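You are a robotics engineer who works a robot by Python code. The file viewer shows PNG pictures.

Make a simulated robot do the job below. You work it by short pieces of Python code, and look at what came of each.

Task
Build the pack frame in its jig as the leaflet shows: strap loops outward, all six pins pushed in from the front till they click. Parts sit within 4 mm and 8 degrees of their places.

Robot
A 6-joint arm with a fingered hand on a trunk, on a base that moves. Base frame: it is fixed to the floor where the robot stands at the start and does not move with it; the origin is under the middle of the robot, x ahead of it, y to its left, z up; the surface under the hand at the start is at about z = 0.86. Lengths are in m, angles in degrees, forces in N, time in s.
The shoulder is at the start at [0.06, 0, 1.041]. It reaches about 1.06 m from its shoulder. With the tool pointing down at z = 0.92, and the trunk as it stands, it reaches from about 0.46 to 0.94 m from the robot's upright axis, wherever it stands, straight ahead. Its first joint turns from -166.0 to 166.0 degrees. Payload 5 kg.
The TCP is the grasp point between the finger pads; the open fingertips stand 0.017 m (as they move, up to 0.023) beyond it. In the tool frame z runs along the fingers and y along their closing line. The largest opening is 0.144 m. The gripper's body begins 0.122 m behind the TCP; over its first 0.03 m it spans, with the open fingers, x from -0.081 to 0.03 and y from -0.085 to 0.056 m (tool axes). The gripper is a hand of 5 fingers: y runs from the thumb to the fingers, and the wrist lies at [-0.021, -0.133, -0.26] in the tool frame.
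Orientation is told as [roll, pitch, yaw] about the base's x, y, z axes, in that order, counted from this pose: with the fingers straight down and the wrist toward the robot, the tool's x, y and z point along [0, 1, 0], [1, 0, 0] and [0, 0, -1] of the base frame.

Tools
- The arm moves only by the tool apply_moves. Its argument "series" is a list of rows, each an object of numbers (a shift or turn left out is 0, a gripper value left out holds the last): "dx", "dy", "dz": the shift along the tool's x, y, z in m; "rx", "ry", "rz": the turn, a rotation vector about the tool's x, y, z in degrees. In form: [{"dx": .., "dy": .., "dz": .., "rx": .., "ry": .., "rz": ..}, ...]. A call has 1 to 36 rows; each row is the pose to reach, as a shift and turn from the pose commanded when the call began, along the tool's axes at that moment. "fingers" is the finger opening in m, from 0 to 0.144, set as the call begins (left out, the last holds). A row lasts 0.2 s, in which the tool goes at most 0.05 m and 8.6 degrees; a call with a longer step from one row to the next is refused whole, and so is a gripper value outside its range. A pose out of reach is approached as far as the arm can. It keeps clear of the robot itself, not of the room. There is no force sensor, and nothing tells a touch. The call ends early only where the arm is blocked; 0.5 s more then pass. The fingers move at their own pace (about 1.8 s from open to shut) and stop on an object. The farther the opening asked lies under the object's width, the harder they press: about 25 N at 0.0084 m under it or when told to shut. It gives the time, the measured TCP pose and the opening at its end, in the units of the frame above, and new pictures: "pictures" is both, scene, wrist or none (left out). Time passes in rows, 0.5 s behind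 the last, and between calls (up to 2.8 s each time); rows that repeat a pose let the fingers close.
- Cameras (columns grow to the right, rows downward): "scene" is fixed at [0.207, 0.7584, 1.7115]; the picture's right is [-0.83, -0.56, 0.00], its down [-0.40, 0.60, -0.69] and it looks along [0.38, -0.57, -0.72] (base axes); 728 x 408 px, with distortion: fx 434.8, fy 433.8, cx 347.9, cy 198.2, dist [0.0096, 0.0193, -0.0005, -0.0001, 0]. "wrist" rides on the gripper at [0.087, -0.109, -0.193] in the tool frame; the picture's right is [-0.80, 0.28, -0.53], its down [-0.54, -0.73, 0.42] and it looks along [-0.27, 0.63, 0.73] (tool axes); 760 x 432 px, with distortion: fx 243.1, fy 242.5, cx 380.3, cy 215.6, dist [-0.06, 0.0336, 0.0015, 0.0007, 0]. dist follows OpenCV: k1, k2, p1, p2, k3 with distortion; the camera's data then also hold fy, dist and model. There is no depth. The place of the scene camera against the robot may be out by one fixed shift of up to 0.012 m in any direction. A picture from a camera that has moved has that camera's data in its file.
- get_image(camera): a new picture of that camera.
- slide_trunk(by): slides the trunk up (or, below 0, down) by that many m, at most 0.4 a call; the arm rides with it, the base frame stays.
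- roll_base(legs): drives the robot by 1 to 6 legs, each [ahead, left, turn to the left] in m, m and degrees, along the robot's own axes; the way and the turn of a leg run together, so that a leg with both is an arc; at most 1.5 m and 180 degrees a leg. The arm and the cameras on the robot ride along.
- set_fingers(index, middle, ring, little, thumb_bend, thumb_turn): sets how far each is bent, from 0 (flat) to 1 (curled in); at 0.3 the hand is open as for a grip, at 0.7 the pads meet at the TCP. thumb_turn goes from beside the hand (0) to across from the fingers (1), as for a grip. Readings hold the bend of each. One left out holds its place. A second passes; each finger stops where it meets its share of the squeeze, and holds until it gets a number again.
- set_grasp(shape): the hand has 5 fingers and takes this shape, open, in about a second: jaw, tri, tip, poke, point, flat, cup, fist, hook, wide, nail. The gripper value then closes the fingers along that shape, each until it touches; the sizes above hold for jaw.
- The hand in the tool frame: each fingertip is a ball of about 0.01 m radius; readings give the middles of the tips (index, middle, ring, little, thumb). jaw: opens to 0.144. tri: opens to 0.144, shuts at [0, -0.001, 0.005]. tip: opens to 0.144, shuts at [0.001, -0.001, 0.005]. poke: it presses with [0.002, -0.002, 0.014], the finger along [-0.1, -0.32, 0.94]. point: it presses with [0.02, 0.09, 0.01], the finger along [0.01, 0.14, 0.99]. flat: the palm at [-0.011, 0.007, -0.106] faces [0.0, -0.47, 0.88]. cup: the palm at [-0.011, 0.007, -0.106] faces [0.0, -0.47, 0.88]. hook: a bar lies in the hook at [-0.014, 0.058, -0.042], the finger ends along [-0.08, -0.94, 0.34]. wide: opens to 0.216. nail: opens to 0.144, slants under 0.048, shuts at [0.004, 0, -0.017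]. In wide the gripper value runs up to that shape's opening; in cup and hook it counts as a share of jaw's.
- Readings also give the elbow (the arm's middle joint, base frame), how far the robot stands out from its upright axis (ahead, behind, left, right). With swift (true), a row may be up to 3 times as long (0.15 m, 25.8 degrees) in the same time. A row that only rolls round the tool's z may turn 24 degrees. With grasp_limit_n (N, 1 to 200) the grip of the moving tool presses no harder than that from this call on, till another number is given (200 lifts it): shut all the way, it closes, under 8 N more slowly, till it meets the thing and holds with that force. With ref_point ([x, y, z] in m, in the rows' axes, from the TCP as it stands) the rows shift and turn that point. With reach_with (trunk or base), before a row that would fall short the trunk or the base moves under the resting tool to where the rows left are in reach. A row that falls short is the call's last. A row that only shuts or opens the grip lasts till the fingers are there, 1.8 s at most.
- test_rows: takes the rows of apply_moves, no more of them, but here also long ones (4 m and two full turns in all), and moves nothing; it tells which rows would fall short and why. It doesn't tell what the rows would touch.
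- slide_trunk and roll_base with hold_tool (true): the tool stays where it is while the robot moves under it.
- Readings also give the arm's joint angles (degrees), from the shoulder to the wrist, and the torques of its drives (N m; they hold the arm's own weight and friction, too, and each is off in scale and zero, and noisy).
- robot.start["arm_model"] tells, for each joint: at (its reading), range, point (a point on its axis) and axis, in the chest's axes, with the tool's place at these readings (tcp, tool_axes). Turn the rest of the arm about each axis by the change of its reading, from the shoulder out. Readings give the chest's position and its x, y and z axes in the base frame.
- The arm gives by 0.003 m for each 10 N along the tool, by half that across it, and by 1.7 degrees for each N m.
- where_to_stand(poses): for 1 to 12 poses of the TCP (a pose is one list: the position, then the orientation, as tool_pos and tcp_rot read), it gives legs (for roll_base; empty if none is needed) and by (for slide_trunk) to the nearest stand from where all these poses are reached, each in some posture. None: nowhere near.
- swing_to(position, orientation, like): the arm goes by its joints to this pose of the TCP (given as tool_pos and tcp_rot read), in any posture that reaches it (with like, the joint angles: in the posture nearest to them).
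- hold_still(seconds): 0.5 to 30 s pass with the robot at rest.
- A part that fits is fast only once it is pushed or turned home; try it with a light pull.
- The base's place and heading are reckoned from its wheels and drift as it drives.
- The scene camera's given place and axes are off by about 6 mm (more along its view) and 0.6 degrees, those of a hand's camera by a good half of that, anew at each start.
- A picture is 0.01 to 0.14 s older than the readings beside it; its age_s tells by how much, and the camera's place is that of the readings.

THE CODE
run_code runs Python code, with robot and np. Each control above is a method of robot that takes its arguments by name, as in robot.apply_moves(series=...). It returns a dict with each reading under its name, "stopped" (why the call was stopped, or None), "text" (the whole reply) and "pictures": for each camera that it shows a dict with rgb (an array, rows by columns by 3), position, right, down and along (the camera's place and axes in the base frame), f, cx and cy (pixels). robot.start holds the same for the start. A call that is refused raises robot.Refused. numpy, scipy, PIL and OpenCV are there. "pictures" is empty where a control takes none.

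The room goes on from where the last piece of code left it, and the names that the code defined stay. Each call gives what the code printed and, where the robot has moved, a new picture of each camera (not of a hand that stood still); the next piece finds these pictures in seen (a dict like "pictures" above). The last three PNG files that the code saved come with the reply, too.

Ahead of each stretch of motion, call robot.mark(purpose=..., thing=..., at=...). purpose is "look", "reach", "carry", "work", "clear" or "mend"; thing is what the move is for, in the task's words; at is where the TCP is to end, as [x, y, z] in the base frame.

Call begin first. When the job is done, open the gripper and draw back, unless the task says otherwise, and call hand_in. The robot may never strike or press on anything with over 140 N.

Request:
begin()

```text
The code runs in /workdir/runs/start0.
time_s: 0.0
tool_pos: [0.5247, -0.1278, 1.1269]
tcp_rot: [0.0, 0.0, -0.1]
opening: 0.1437
shape: jaw
bend: [0.3, 0.3, 0.3, 0.3, 0.3, 0.97]
fingertips: [[0.009, 0.0812, 0.0048], [-0.0162, 0.0821, 0.0062], [-0.0397, 0.0823, 0.0004], [-0.061, 0.0798, -0.0266], [0.0, -0.0836, 0.0034]]
joint angles: [24.4, -14.4, 0.0, 110.5, 2.7, 59.6, -47.9]
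joint torques: [-0.16, -13.74, 0.34, -17.98, 0.97, -1.47, -0.07]
elbow: [0.0113, 0.0208, 1.3935]
trunk travel left (down, up): [-0.45, 0.14]
robot x, y, heading: [0.0018, 0.0011, 0.1]
stands out: [0.631, 0.319, 0.319, 0.319]
chest position: [0.001, -0.0001, 1.0408]
chest axes: [[1.0, 0.0, -0.0004], [0.0, 1.0, -0.0001], [0.0004, 0.0001, 1.0]]
at 0 s; pictures: scene, wrist
```

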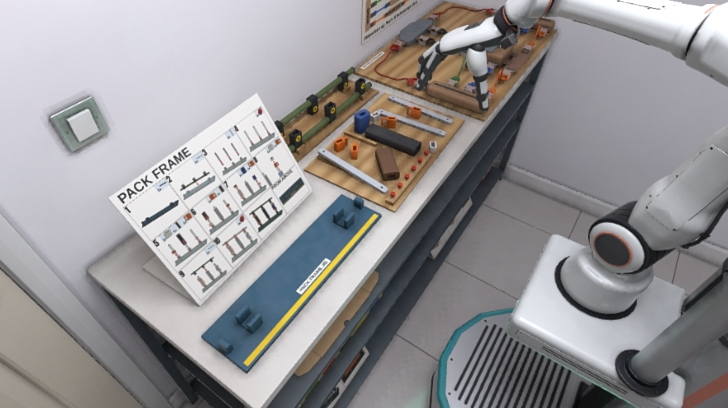

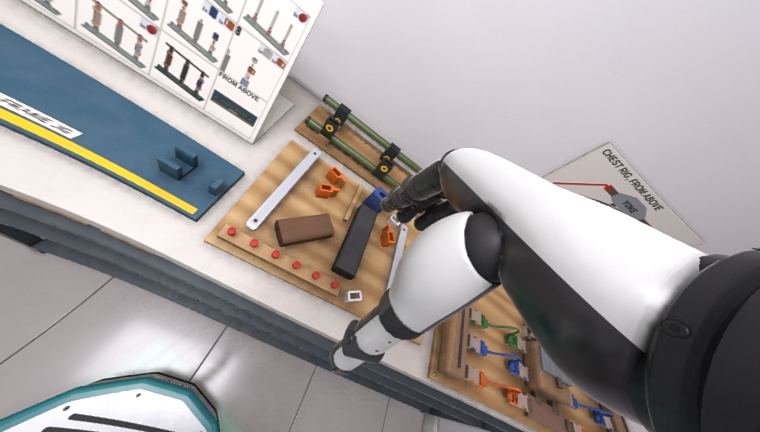

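```python
from PIL import Image
import cv2, json
S=robot.start
print({k:v for k,v in S.items() if k not in('pictures','text')})
for k,p in S['pictures'].items():
    print(k,{a:b for a,b in p.items() if a!='rgb'})
def crop(img,box,s,name):
    im=Image.fromarray(img).crop(box); im=im.resize((int(im.width*s),int(im.height*s)),Image.LANCZOS); im.save(name)
sc=S['pictures']['scene']['rgb']; wr=S['pictures']['wrist']['rgb']
crop(sc,(100,80,330,320),5,'a.png')
crop(sc,(260,60,480,230),6,'b.png')
crop(wr,(190,80,450,340),5,'c.png')
```

```text
{'stopped': None, 'time_s': 0.0, 'tool_pos': [0.5247, -0.1278, 1.1269], 'tcp_rot': [0.0, 0.0, -0.1], 'opening': 0.1437, 'shape': 'jaw', 'bend': [0.3, 0.3, 0.3, 0.3, 0.3, 0.97], 'fingertips': [[0.009, 0.0812, 0.0048], [-0.0162, 0.0821, 0.0062], [-0.0397, 0.0823, 0.0004], [-0.061, 0.0798, -0.0266], [0.0, -0.0836, 0.0034]], 'joint angles': [24.4, -14.4, 0.0, 110.5, 2.7, 59.6, -47.9], 'joint torques': [-0.16, -13.74, 0.34, -17.98, 0.97, -1.47, -0.07], 'elbow': [0.0113, 0.0208, 1.3935], 'trunk travel left (down, up)': [-0.45, 0.14], 'robot x, y, heading': [0.0018, 0.0011, 0.1], 'stands out': [0.631, 0.319, 0.319, 0.319], 'chest position': [0.001, -0.0001, 1.0408], 'chest axes': [[1.0, 0.0, -0.0004], [0.0, 1.0, -0.0001], [0.0004, 0.0001, 1.0]], 'arm_model': {'at': [24.43, -14.45, 0.0, 110.53, 2.7, 59.61, -47.94], 'range': [[-164.0, 164.0], [-84.0, 118.0], [0.0, 0.0], [2.0, 147.0], [-164.0, 164.0], [-164.0, 164.0], [-172.0, 172.0]], 'point': [[0.0597, -0.0001, -0.1714], [0.0596, -0.0001, 0.0003], [0.0354, 0.0108, 0.103], [0.0136, 0.0206, 0.3526], [0.1362, -0.0351, 0.3776], [0.3888, -0.1498, 0.3481], [0.431, -0.1498, 0.2923]], 'axis': [[0.0004, 0.0001, -1.0], [0.4136, 0.9104, 0.0003], [0.0, 0.0, 0.0], [0.4136, 0.9104, 0.0003], [0.9054, -0.4113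, -0.1056], [0.8145, 0.58, -0.0121], [0.6022, 0.0001, -0.7984]], 'slides': [False, False, False, False, False, False, False], 'tcp': [0.5222, -0.1285, 0.088], 'tool_axes': [[0.0001, 1.0, 0.0002], [1.0, 0.0, 0.0004], [0.0004, 0.0002, -1.0]]}}
scene {'position': array([0.207 , 0.7584, 1.7115]), 'right': array([-0.8304, -0.5572,  0.    ]), 'down': array([-0.4034,  0.6012, -0.6898]), 'along': array([ 0.3844, -0.5728, -0.724 ]), 'f': 434.8, 'cx': 347.9, 'cy': 198.2, 'fy': 433.8, 'dist': array([ 0.0096,  0.0193, -0.0005, -0.0001,  0.    ]), 'model': 'radial', 'age_s': 0.041}
wrist {'position': array([ 0.4128, -0.0417,  1.3194]), 'right': array([ 0.2834, -0.7966,  0.5341]), 'down': array([-0.7265, -0.5418, -0.4225]), 'along': array([ 0.6258, -0.2683, -0.7323]), 'f': 243.1, 'cx': 380.3, 'cy': 215.6, 'fy': 242.5, 'dist': array([-0.06  ,  0.0336,  0.0015,  0.0007,  0.    ]), 'model': 'radial', 'age_s': 0.054}
at 0 s; pictures: a.png, b.png, c.png
```

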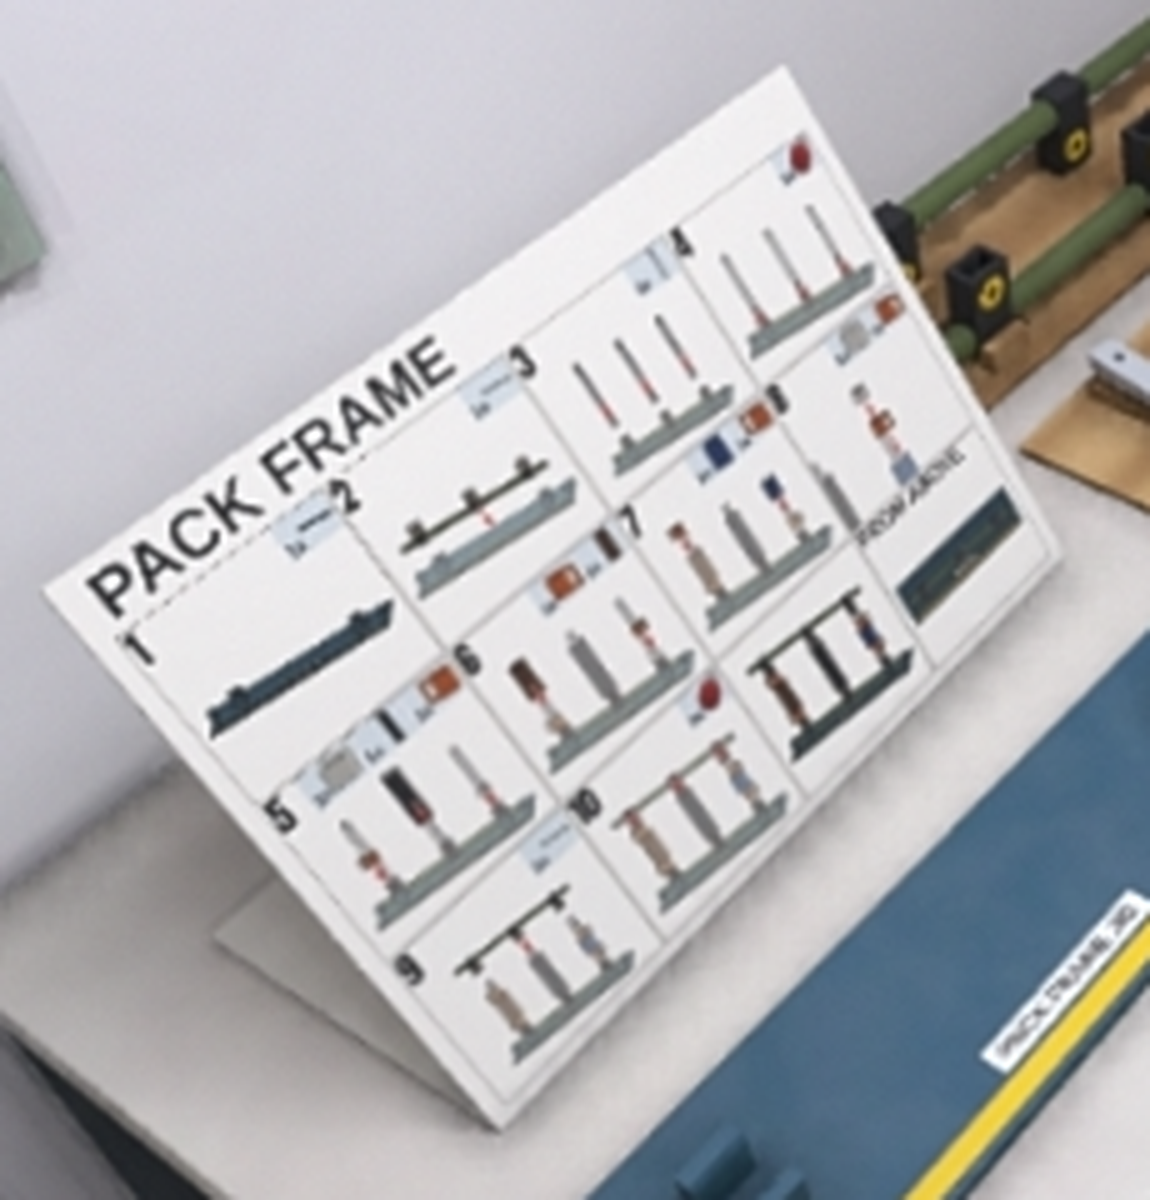

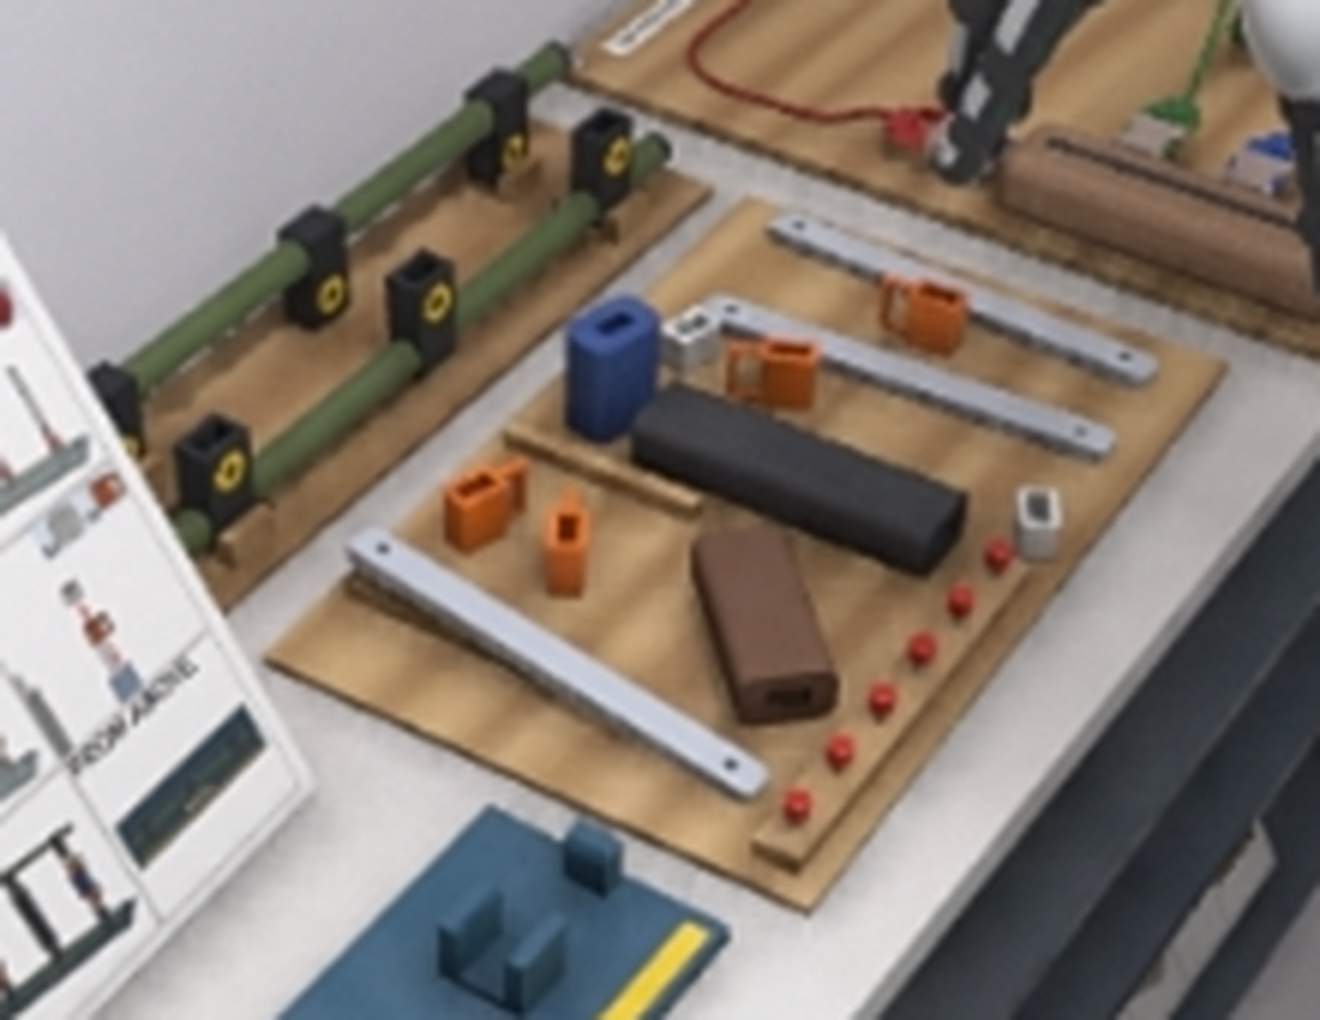

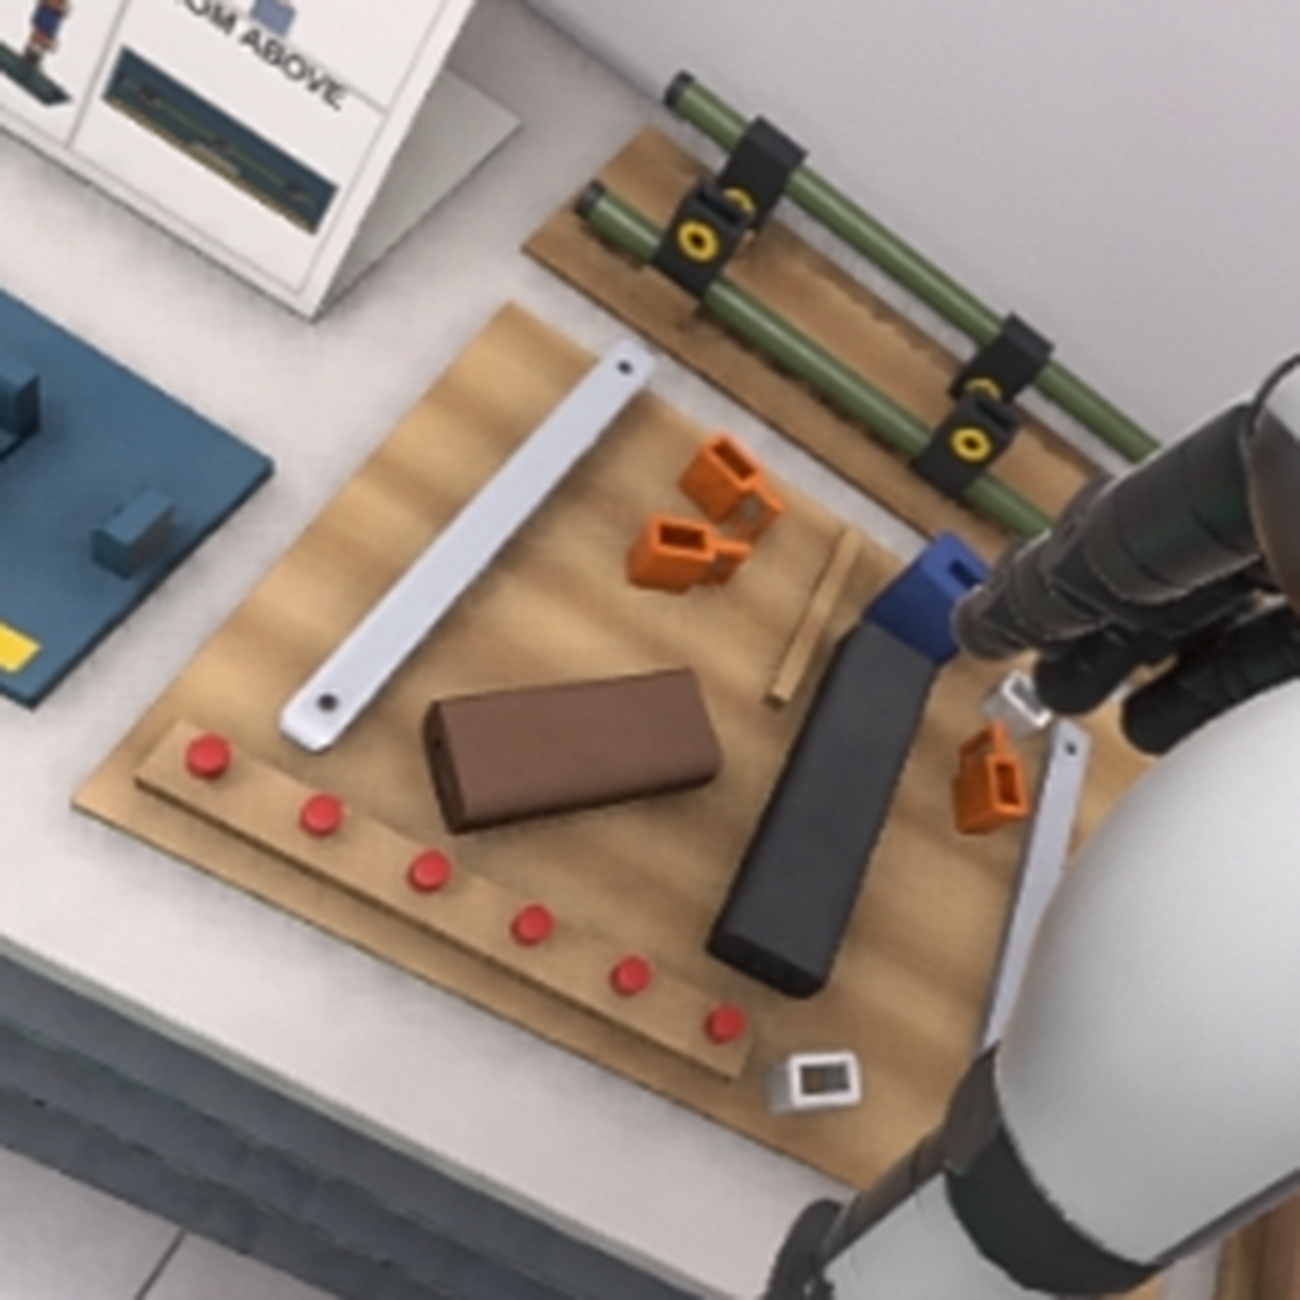

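```python
from scipy.spatial.transform import Rotation as Rot
np.set_printoptions(precision=4,suppress=True,linewidth=150)
def K(p): return np.array([[p['f'],0,p['cx']],[0,p['fy'],p['cy']],[0,0,1.]])
def Rc(p):
    M=np.array([p['right'],p['down'],p['along']],float).T
    u,s,vt=np.linalg.svd(M); return u@vt
def ray(p,uv):
    n=cv2.undistortPointsIter(np.array(uv,float).reshape(-1,1,2),K(p),np.array(p['dist'],float),None,None,(3,100,1e-10)).reshape(-1,2)
    d=np.c_[n,np.ones(len(n))]@Rc(p).T
    d/=np.linalg.norm(d,axis=1)[:,None]
    return d if np.ndim(uv)>1 else d[0]
def onz(p,uv,z):
    d=ray(p,uv); o=np.array(p['position'])
    return o+d*((z-o[2])/d[...,2])[...,None] if d.ndim>1 else o+d*(z-o[2])/d[2]
def onplane(p,uv,p0,n):
    d=ray(p,uv); o=np.array(p['position']); n=np.array(n,float)
    t=((np.array(p0)-o)@n)/(d@n)
    return o+d*(t[...,None] if d.ndim>1 else t)
def proj(p,X):
    X=np.array(X,float); Xc=(X.reshape(-1,3)-p['position'])@Rc(p)
    uv,_=cv2.projectPoints(Xc,np.zeros(3),np.zeros(3),K(p),np.array(p['dist'],float))
    return uv.reshape(-1,2) if X.ndim>1 else uv.reshape(2)
def tri(*obs):
    A=np.zeros((3,3));b=np.zeros(3)
    for p,uv in obs:
        d=ray(p,uv);M=np.eye(3)-np.outer(d,d);A+=M;b+=M@p['position']
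    X=np.linalg.solve(A,b)
    return X,[np.round(proj(p,X)-np.array(uv),1) for p,uv in obs]
s0=S['pictures']['scene'];w0=S['pictures']['wrist']
def B(x,y): return (260+x/6-.5,60+y/6-.5)
def C(x,y): return (190+x/5-.5,80+y/5-.5)
def A_(x,y): return (100+x/5-.5,80+y/5-.5)
pairs={'pin1':(B(797,803),C(208,755)),'pin2':(B(840,750),C(321,814)),'pin3':(B(882,697),C(429,871)),'pin4':(B(922,647),C(533,924)),'pin5':(B(960,599),C(631,974)),'pin6':(B(999,553),C(726,1023)),
'stayAhole1':(B(730,764),C(327,702)),'stayAhole2':(B(384,548),C(625,367)),'traycorner':(B(808,910),C(73,803)),'traycorner2':(B(267,657),C(511,301)),
'jigc1':(B(492,806),C(272,463)),'jigc2':(B(730,932),C(32,700)),'ring1':(B(230,470),C(698,241)),'ring2':(B(437,302),C(970,443)),'white':(B(1038,503),C(825,1079)),'or1':(B(475,487),C(733,458)),'or2':(B(568,522),C(683,538)),'or3':(B(786,347),C(1003,783)),'stayB':(B(732,311),C(1071,748)),'leaf':(B(315,790),C(313,320))}
for k,(a,b) in pairs.items(): print(k,*tri((s0,a),(w0,b)))
crop(wr,(0,0,340,230),4,'a.png')
crop(sc,(180,180,400,390),5,'b.png')
```

```text
pin1 [0.5605 0.0334 0.8978] [array([-2.3, -1.7]), array([-2.8,  4.1])]
pin2 [ 0.5612 -0.0056  0.8984] [array([-2.4, -1.7]), array([-2.7,  4.2])]
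pin3 [ 0.5614 -0.0445  0.9002] [array([-2.3, -1.7]), array([-2.5,  4.2])]
pin4 [ 0.5621 -0.0832  0.9015] [array([-2.4, -1.7]), array([-2.5,  4.4])]
pin5 [ 0.5625 -0.1211  0.9032] [array([-2.4, -1.7]), array([-2.4,  4.5])]
pin6 [ 0.5623 -0.1594  0.905 ] [array([-2.6, -1.8]), array([-2.4,  4.7])]
stayAhole1 [0.6028 0.0171 0.8853] [array([-2. , -1.7]), array([-2.4,  3.5])]
stayAhole2 [0.7978 0.0068 0.9124] [array([-0.8, -1.4]), array([-1.5,  1.5])]
traycorner [0.5368 0.0606 0.8668] [array([-2.3, -1.5]), array([-2.7,  4. ])]
traycorner2 [0.8237 0.0686 0.8769] [array([-1. , -1.6]), array([-1.6,  1.7])]
jigc1 [0.6814 0.0901 0.8755] [array([-1.6, -1.7]), array([-2.1,  2.6])]
jigc2 [0.5585 0.0912 0.8683] [array([-2.5, -1.7]), array([-3.1,  4.1])]
ring1 [0.8807 0.0155 0.9267] [array([-0.5, -1. ]), array([-1. ,  0.9])]
ring2 [ 0.8711 -0.1437  0.9347] [array([-0.3, -0.9]), array([-0.9,  0.8])]
white [ 0.5624 -0.2024  0.9057] [array([-2.3, -1.6]), array([-1.9,  4.3])]
or1 [ 0.787  -0.053   0.9147] [array([-0.9, -1.5]), array([-1.6,  1.7])]
or2 [ 0.7337 -0.0541  0.9155] [array([-0.9, -1.3]), array([-1.4,  1.6])]
or3 [ 0.7121 -0.223   0.9243] [array([-0.8, -1.2]), array([-1.3,  1.5])]
stayB [ 0.7641 -0.2582  0.907 ] [array([-0.8, -1.6]), array([-1.7,  1.7])]
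leaf [0.7562 0.1217 0.8695] [array([-1.2, -1.6]), array([-1.7,  2. ])]
at 0 s; pictures: a.png, b.png
```

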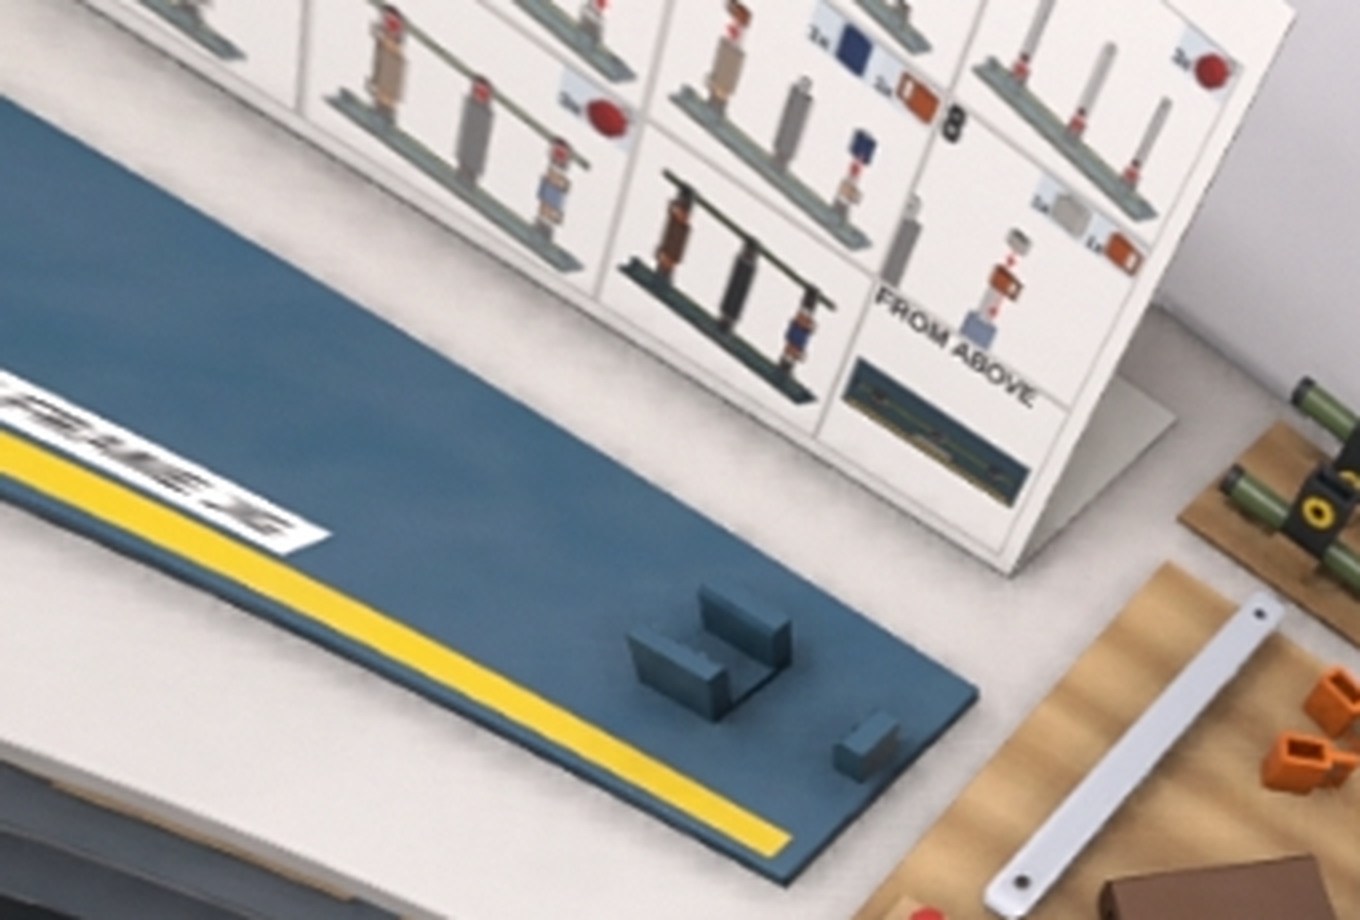

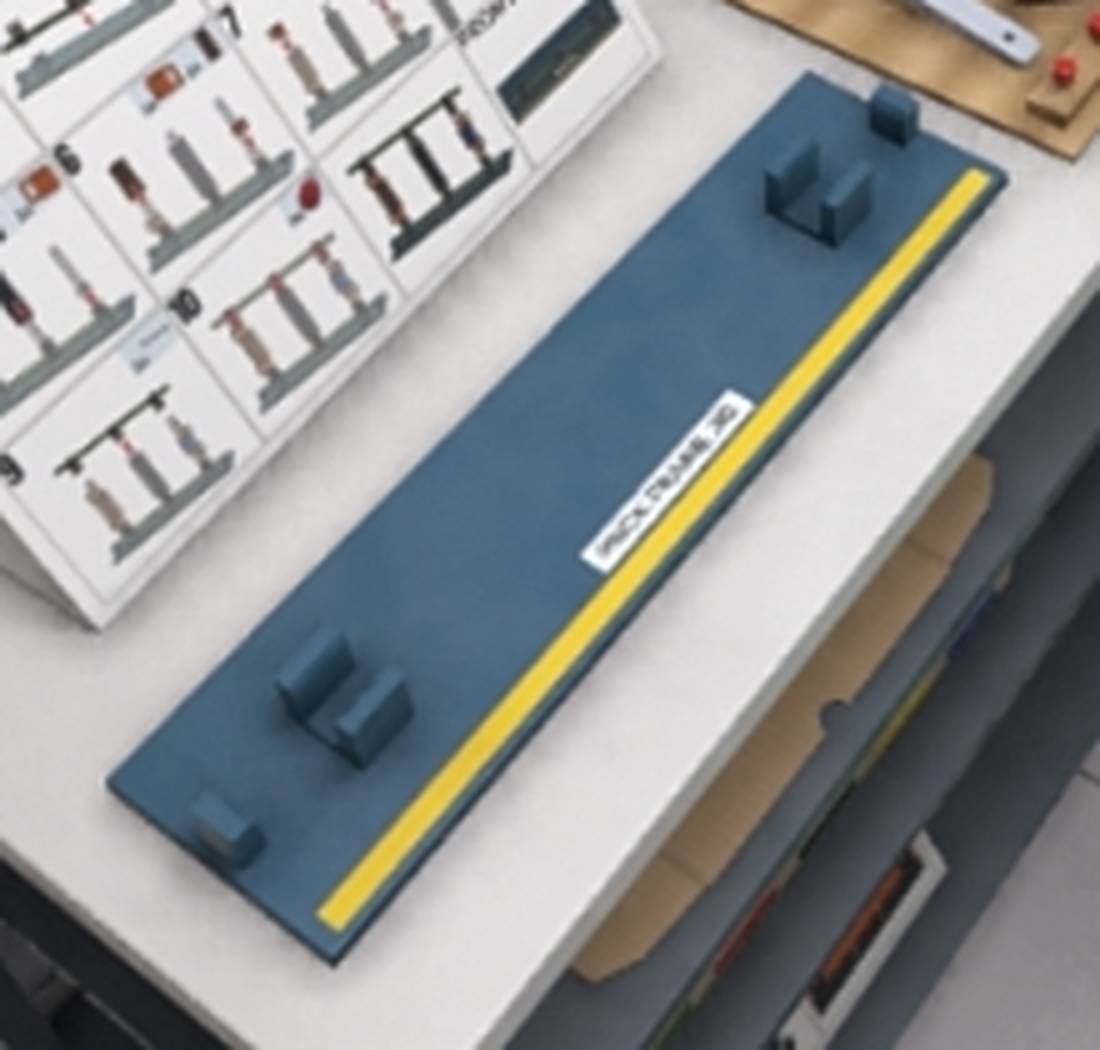

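```python
am=S['arm_model']
Q0=np.array(am['at']);PT=np.array(am['point']);AX=np.array(am['axis']);RNG=np.array(am['range'])
R0=np.array([[0,1,0],[1,0,0],[0,0,-1.]]).T
def rpy2R(r): return Rot.from_euler('xyz',r,degrees=True).as_matrix()@R0
def R2rpy(R): return Rot.from_matrix(R@R0.T).as_euler('xyz',degrees=True)
u,s_,vt=np.linalg.svd(np.array(am['tool_axes']).T);TA=u@vt
ACT=[0,1,3,4,5,6]
def fk(q,chest=np.array([0.001,0,1.0408]),full=False):
    R=np.eye(3);t=np.zeros(3);pts=[];axs=[]
    for i in ACT:
        a=AX[i]/np.linalg.norm(AX[i]); pts.append(R@PT[i]+t+chest);axs.append(R@a)
        Ri=Rot.from_rotvec(a*np.radians(q[i]-Q0[i])).as_matrix(); ti=PT[i]-Ri@PT[i]
        t=R@ti+t;R=R@Ri
    p=R@np.array(am['tcp'])+t+chest
    return (p,R@TA,np.array(pts),np.array(axs)) if full else (p,R@TA)
def ik(p,R,q,chest=np.array([0.001,0,1.0408]),it=60):
    q=np.array(q,float)
    for _ in range(it):
        pp,RR,pts,axs=fk(q,chest,True)
        e=np.r_[p-pp,0.3*Rot.from_matrix(R@RR.T).as_rotvec()]
        if np.linalg.norm(e)<1e-5:break
        J=np.r_[np.cross(axs,pp-pts).T,0.3*axs.T]
        dq=np.linalg.solve(J.T@J+1e-5*np.eye(6),J.T@e)
        dq*=min(1,0.3/np.abs(dq).max())
        q[ACT]+=np.degrees(dq);q=np.clip(q,RNG[:,0],RNG[:,1])
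    return q,np.linalg.norm(e)
print(fk(Q0,full=True))
# rectify leaflet
src=np.float32([A_(45,588),A_(785,65),A_(1062,555),A_(497,1130)])
H=cv2.getPerspectiveTransform(src,np.float32([[0,0],[1500,0],[1500,1100],[0,1100]]))
ims=[robot.get_image(camera='scene') for _ in range(6)]
print(ims[0].keys())
avg=np.mean([i['pictures']['scene']['rgb'] for i in ims],0)
print(np.abs(avg-sc).mean(), np.abs(avg-ims[0]['pictures']['scene']['rgb']).mean())
Image.fromarray(cv2.warpPerspective(avg.astype(np.float32),H,(1500,1100),flags=cv2.INTER_CUBIC).clip(0,255).astype(np.uint8)).save('a.png')
crop(wr,(300,130,760,432),3,'b.png')
crop(sc,(400,0,560,130),7,'c.png')
print(ims[-1].get('time_s'))
```

```text
(array([ 0.5232, -0.1285,  1.1288]), array([[ 0.    ,  1.    ,  0.0004],
       [ 1.    , -0.0001,  0.0002],
       [ 0.0002,  0.0004, -1.    ]]), array([[ 0.0607, -0.0001,  0.8694],
       [ 0.0606, -0.0001,  1.0411],
       [ 0.0146,  0.0206,  1.3934],
       [ 0.1372, -0.0351,  1.4184],
       [ 0.3898, -0.1498,  1.3889],
       [ 0.432 , -0.1498,  1.3331]]), array([[ 0.0004,  0.0001, -1.    ],
       [ 0.4136,  0.9104,  0.0003],
       [ 0.4136,  0.9104,  0.0003],
       [ 0.9054, -0.4113, -0.1056],
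       [ 0.8145,  0.58  , -0.0121],
       [ 0.6022,  0.0001, -0.7984]]))
dict_keys(['stopped', 'text', 'taken', 'pictures'])
0.6773433198065549 0.5707309098853214
None
at 0 s; pictures: a.png, b.png, c.png
```

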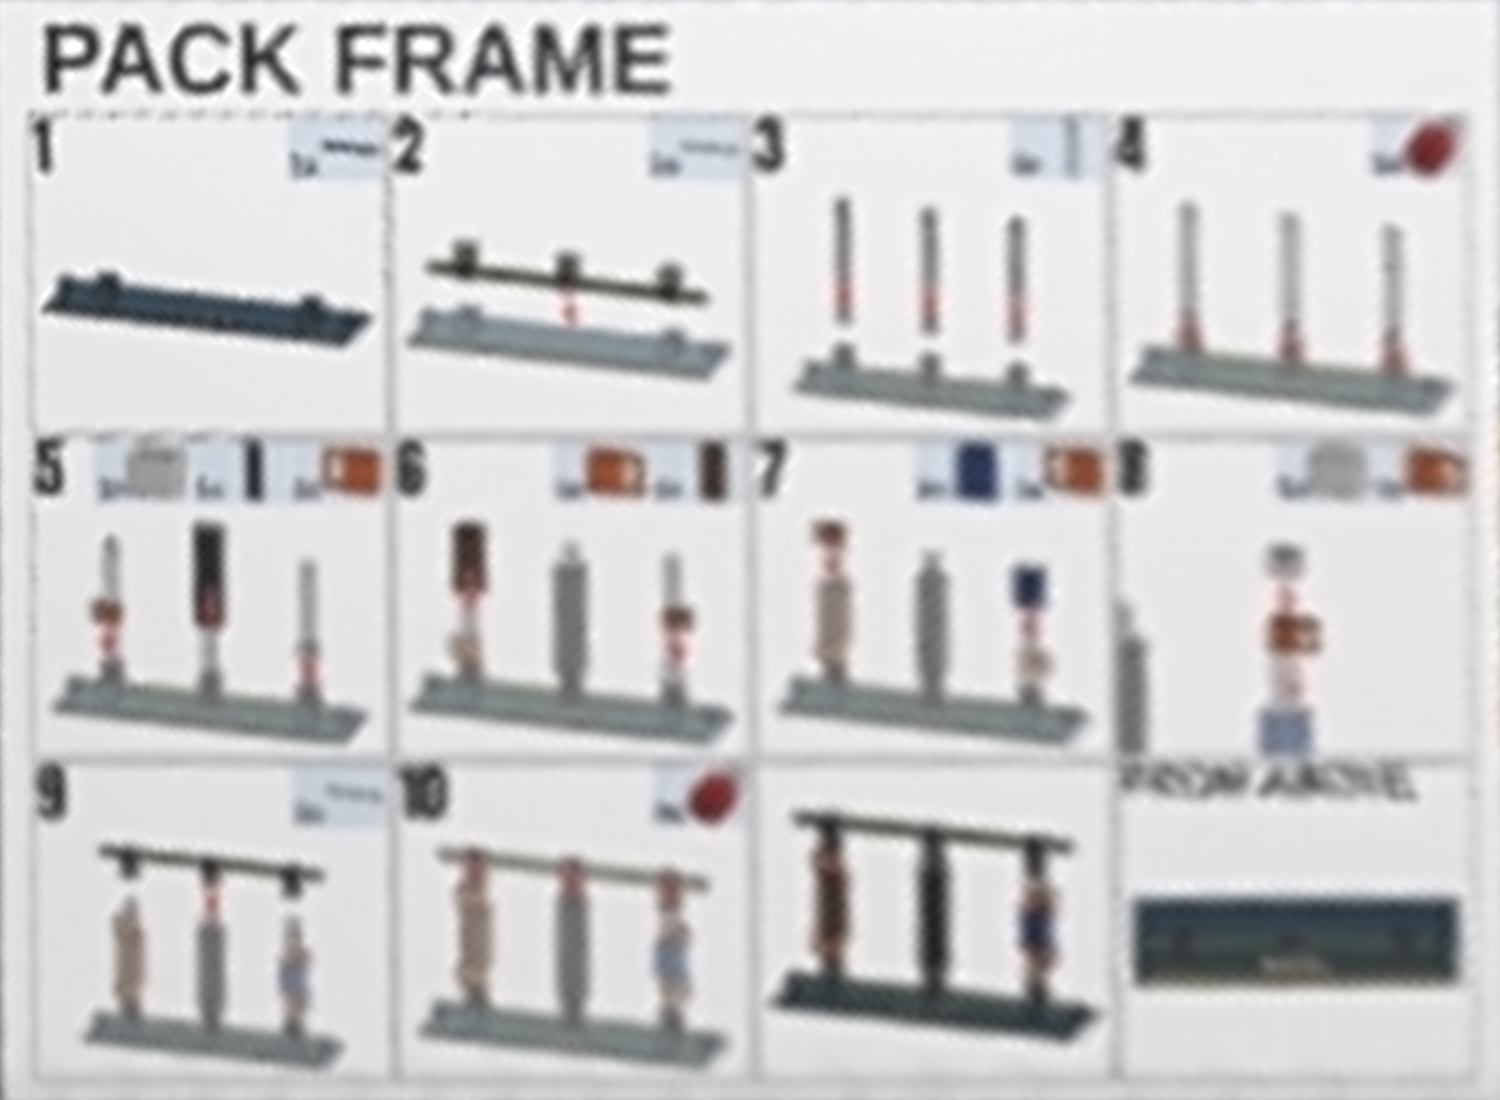

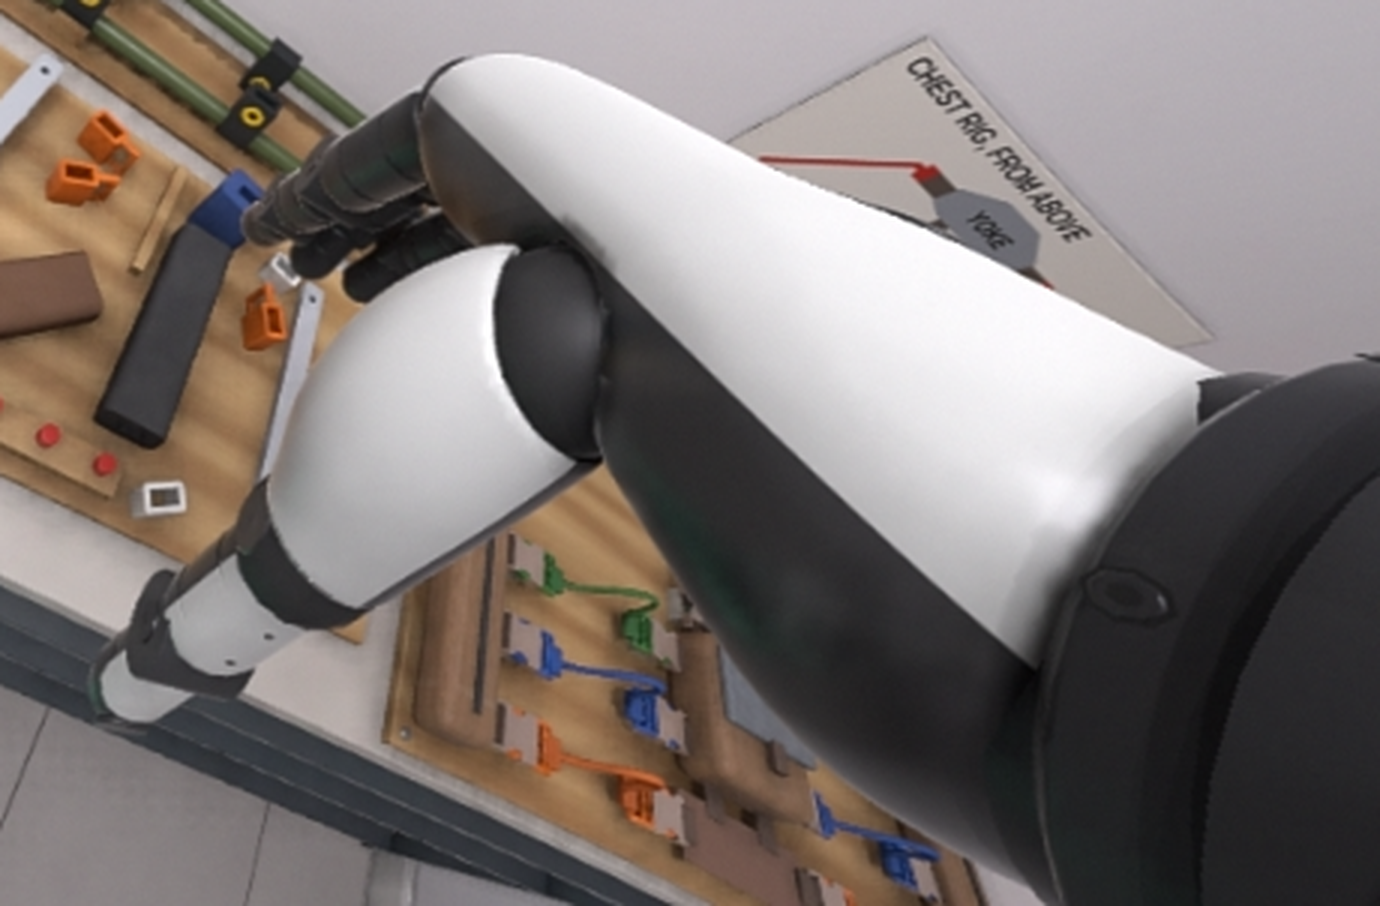

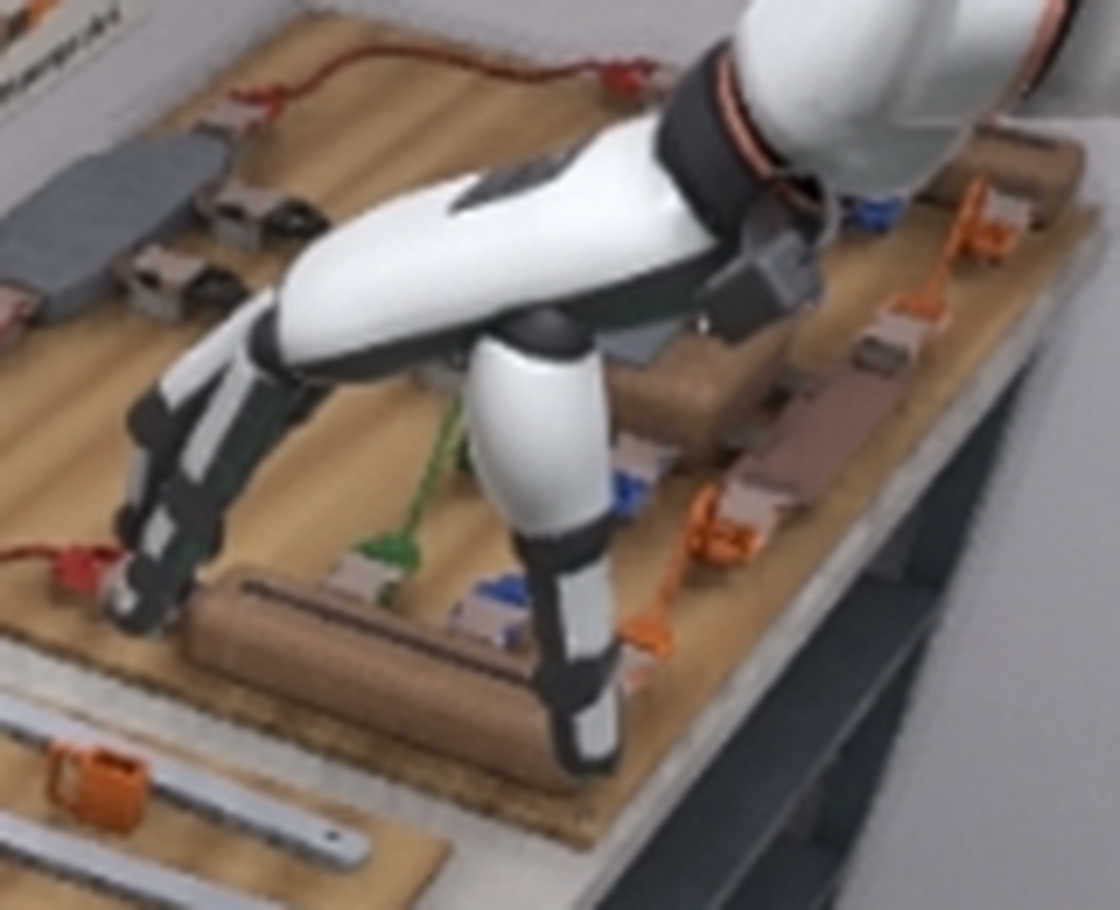

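```python
from scipy.spatial.transform import Slerp
import pickle,time
LOG=[]
ST={'p':np.array(S['tool_pos']),'R':rpy2R([0,0,0]),'q':Q0.copy(),'last':S}
def keep(r,tag):
    ST['last']=r
    if 'joint angles' in r: ST['q']=np.array(r['joint angles'])
    LOG.append({'tag':tag,'r':r,'cmd':(ST['p'].copy(),ST['R'].copy())})
    return r
keep(S,'start')
def path(wps,v=0.04,w=7.5,p0=None,Rs=None,ease=True):
    """waypoints (p,R) -> rows (p,R) at most v m and w deg apart, corners rounded by sampling"""
    P=[ST['p'] if p0 is None else p0]+[np.array(a[0],float) for a in wps]
    RR=[ST['R'] if Rs is None else Rs]
    for a in wps: RR.append(RR[-1] if a[1] is None else a[1])
    d=[0]
    for i in range(1,len(P)):
        vv=wps[i-1][2] if len(wps[i-1])>2 else v
        d.append(d[-1]+max(np.linalg.norm(P[i]-P[i-1])/vv,np.degrees(Rot.from_matrix(RR[i]@RR[i-1].T).magnitude())/w,1e-6))
    d=np.array(d);L=d[-1]
    if ease and L>2:
        n=int(np.ceil(L+1)); sp=np.ones(n);sp[0]=sp[-1]=0.5; s=np.cumsum(sp)/sp.sum()*L
    else:
        n=max(1,int(np.ceil(L))); s=np.arange(1,n+1)/n*L
    s=np.minimum(s,L)
    sl=Slerp(d,Rot.from_matrix(np.array(RR)));P=np.array(P)
    return [(np.array([np.interp(x,d,P[:,k]) for k in range(3)]),sl(x).as_matrix()) for x in s]
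def torows(ps):
    out=[]
    for p,R in ps:
        t=ST['R'].T@(p-ST['p']);rv=np.degrees(Rot.from_matrix(ST['R'].T@R).as_rotvec())
        out.append(dict(zip(['dx','dy','dz','rx','ry','rz'],[float(x) for x in np.r_[t,rv]])))
    return out
def report(r):
    e=np.array(r['tool_pos'])-ST['p'];er=np.degrees(Rot.from_matrix(rpy2R(r['tcp_rot'])@ST['R'].T).as_rotvec())
    print(f"#{len(LOG)-1} t={r['time_s']} stop={r['stopped']} pos={r['tool_pos']} rot={r['tcp_rot']} err_mm={np.round(e*1e3,1)} err_deg={np.round(er,2)} open={r['opening']} q={r['joint angles']} tq={r['joint torques']} chest={r['chest position']}")
def run(ps,tag='',pics='both',**kw):
    while ps:
        chunk,ps=ps[:36],ps[36:]
        a=dict(kw)
        if not ps and pics!='none': a['pictures']=pics
        r=robot.apply_moves(series=torows(chunk),**a)
        ST['p'],ST['R']=chunk[-1][0].copy(),chunk[-1][1].copy()
        keep(r,tag);report(r)
        if r['stopped']: print('STOPPED',r['text']);break
    return r
def go(wps,tag='',pics='both',v=0.04,w=7.5,hold=0,**kw):
    ps=path(wps,v,w);ps+= [ps[-1]]*hold
    return run(ps,tag,pics,**kw)
def chest(): return np.array(ST['last']['chest position'])
def check(ps,q=None,ch=None,verbose=True):
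    q=ST['q'] if q is None else q;ch=chest() if ch is None else ch;qs=[];es=[]
    for p,R in ps:
        q,e=ik(p,R,q,ch);qs.append(q);es.append(e)
    qs=np.array(qs)
    if verbose: print('n',len(ps),'maxerr',round(max(es),4),'maxstep',np.abs(np.diff(qs,axis=0)).max(0).round(0) if len(qs)>1 else 0,'end',qs[-1].round(0))
    return qs,np.array(es)
Rd=rpy2R([0,0,0])
check(path([([0.87,-0.14,0.93],Rd)]))
robot.mark(purpose='reach',thing='lower rail',at=[0.87,-0.14,0.93])
r=go([([0.64,-0.17,1.07],Rd)],'way1',fingers=0.06)
print(r['text'])
```

```text
n 11 maxerr 0.0 maxstep [2. 7. 0. 9. 2. 4. 2.] end [ 13.  48.   0.  56.   0.  47. -33.]
#1 t=2.1 stop=None pos=[0.6384, -0.1708, 1.0721] rot=[0.0, 0.1, -0.1] err_mm=[-1.6 -0.8  2.1] err_deg=[ 0.   0.1 -0.1] open=0.0608 q=[23.4, 5.9, 0.0, 97.3, 6.7, 51.1, -47.4] tq=[-0.11, -22.65, 0.5, -17.37, 0.86, -1.55, -0.11] chest=[0.0015, -0.0003, 1.0408]
time_s: 2.1
tool_pos: [0.6384, -0.1708, 1.0721]
tcp_rot: [0.0, 0.1, -0.1]
opening: 0.0608
shape: jaw
bend: [0.54, 0.53, 0.53, 0.53, 0.53, 1.0]
fingertips: [[0.008, 0.0398, 0.0056], [-0.0142, 0.0393, 0.0044], [-0.0398, 0.0412, 0.0006], [-0.0595, 0.0442, -0.0168], [0.0001, -0.0413, 0.0033]]
joint angles: [23.4, 5.9, 0.0, 97.3, 6.7, 51.1, -47.4]
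joint torques: [-0.11, -22.65, 0.5, -17.37, 0.86, -1.55, -0.11]
elbow: [0.1272, -0.0314, 1.3877]
joints allow a turn about the tool's z of: [140.0, -90.0]
trunk travel left (down, up): [-0.45, 0.14]
robot x, y, heading: [0.0018, 0.0011, 0.1]
stands out: [0.729, 0.319, 0.319, 0.319]
chest position: [0.0015, -0.0003, 1.0408]
chest axes: [[1.0, 0.0, -0.0009], [0.0, 1.0, 0.0001], [0.0009, -0.0001, 1.0]]
at 2 s; pictures: scene, wrist
```

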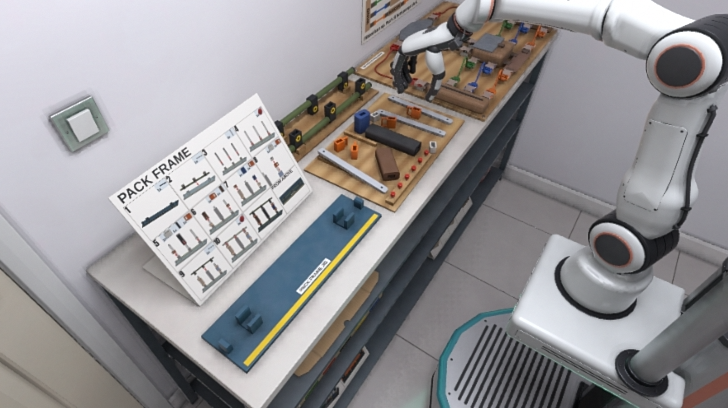

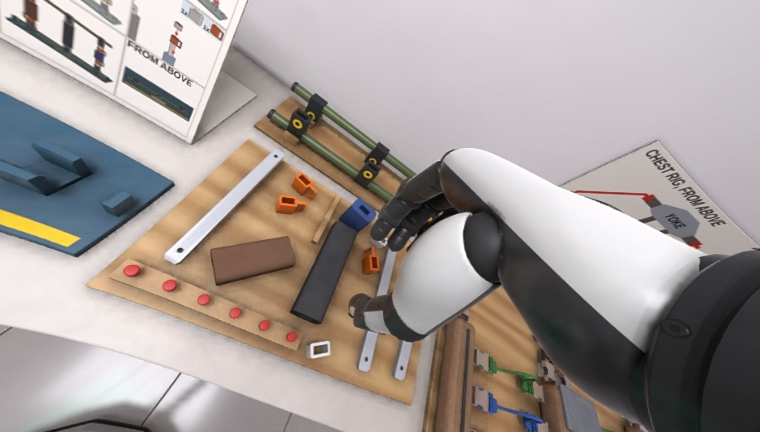

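```python
def camtool(r):
    p=r['pictures']['wrist'];R=rpy2R(r['tcp_rot'])
    return R.T@(p['position']-np.array(r['tool_pos'])),R.T@Rc(p)
for l in LOG:
    r=l['r'];t,R=camtool(r);print(t,Rot.from_matrix(R).as_rotvec(degrees=True), fk(r['joint angles'],np.array(r['chest position']))[0]-r['tool_pos'])
r=go([([0.75,-0.19,1.04],Rd)],'way2')
t,R=camtool(r);print(t,Rot.from_matrix(R).as_rotvec(degrees=True), fk(r['joint angles'],np.array(r['chest position']))[0]-r['tool_pos'])
crop(LOG[1]['r']['pictures']['wrist']['rgb'],(80,70,440,410),4,'a.png')
crop(r['pictures']['wrist']['rgb'],(60,70,440,432),4,'b.png')
```

```text
[ 0.0859 -0.1121 -0.1925] [-35.0189  45.8398 142.2144] [-0.0012 -0.0006  0.0018]
[ 0.0872 -0.1109 -0.1922] [-34.9731  45.9777 142.0872] [ 0.0001 -0.0008  0.0013]
#2 t=3.4 stop=None pos=[0.7471, -0.1895, 1.0403] rot=[0.0, 0.5, 0.0] err_mm=[-2.9  0.5  0.3] err_deg=[0.  0.5 0. ] open=0.061 q=[21.0, 24.6, 0.0, 76.9, 3.9, 52.5, -43.7] tq=[0.02, -29.84, 0.75, -17.19, 0.76, -1.49, -0.04] chest=[-0.0002, -0.0006, 1.042]
[ 0.0849 -0.1101 -0.1924] [-34.8821  46.0718 142.1809] [-0.0023 -0.002   0.0033]
at 3 s; pictures: scene, wrist, a.png, b.png
```

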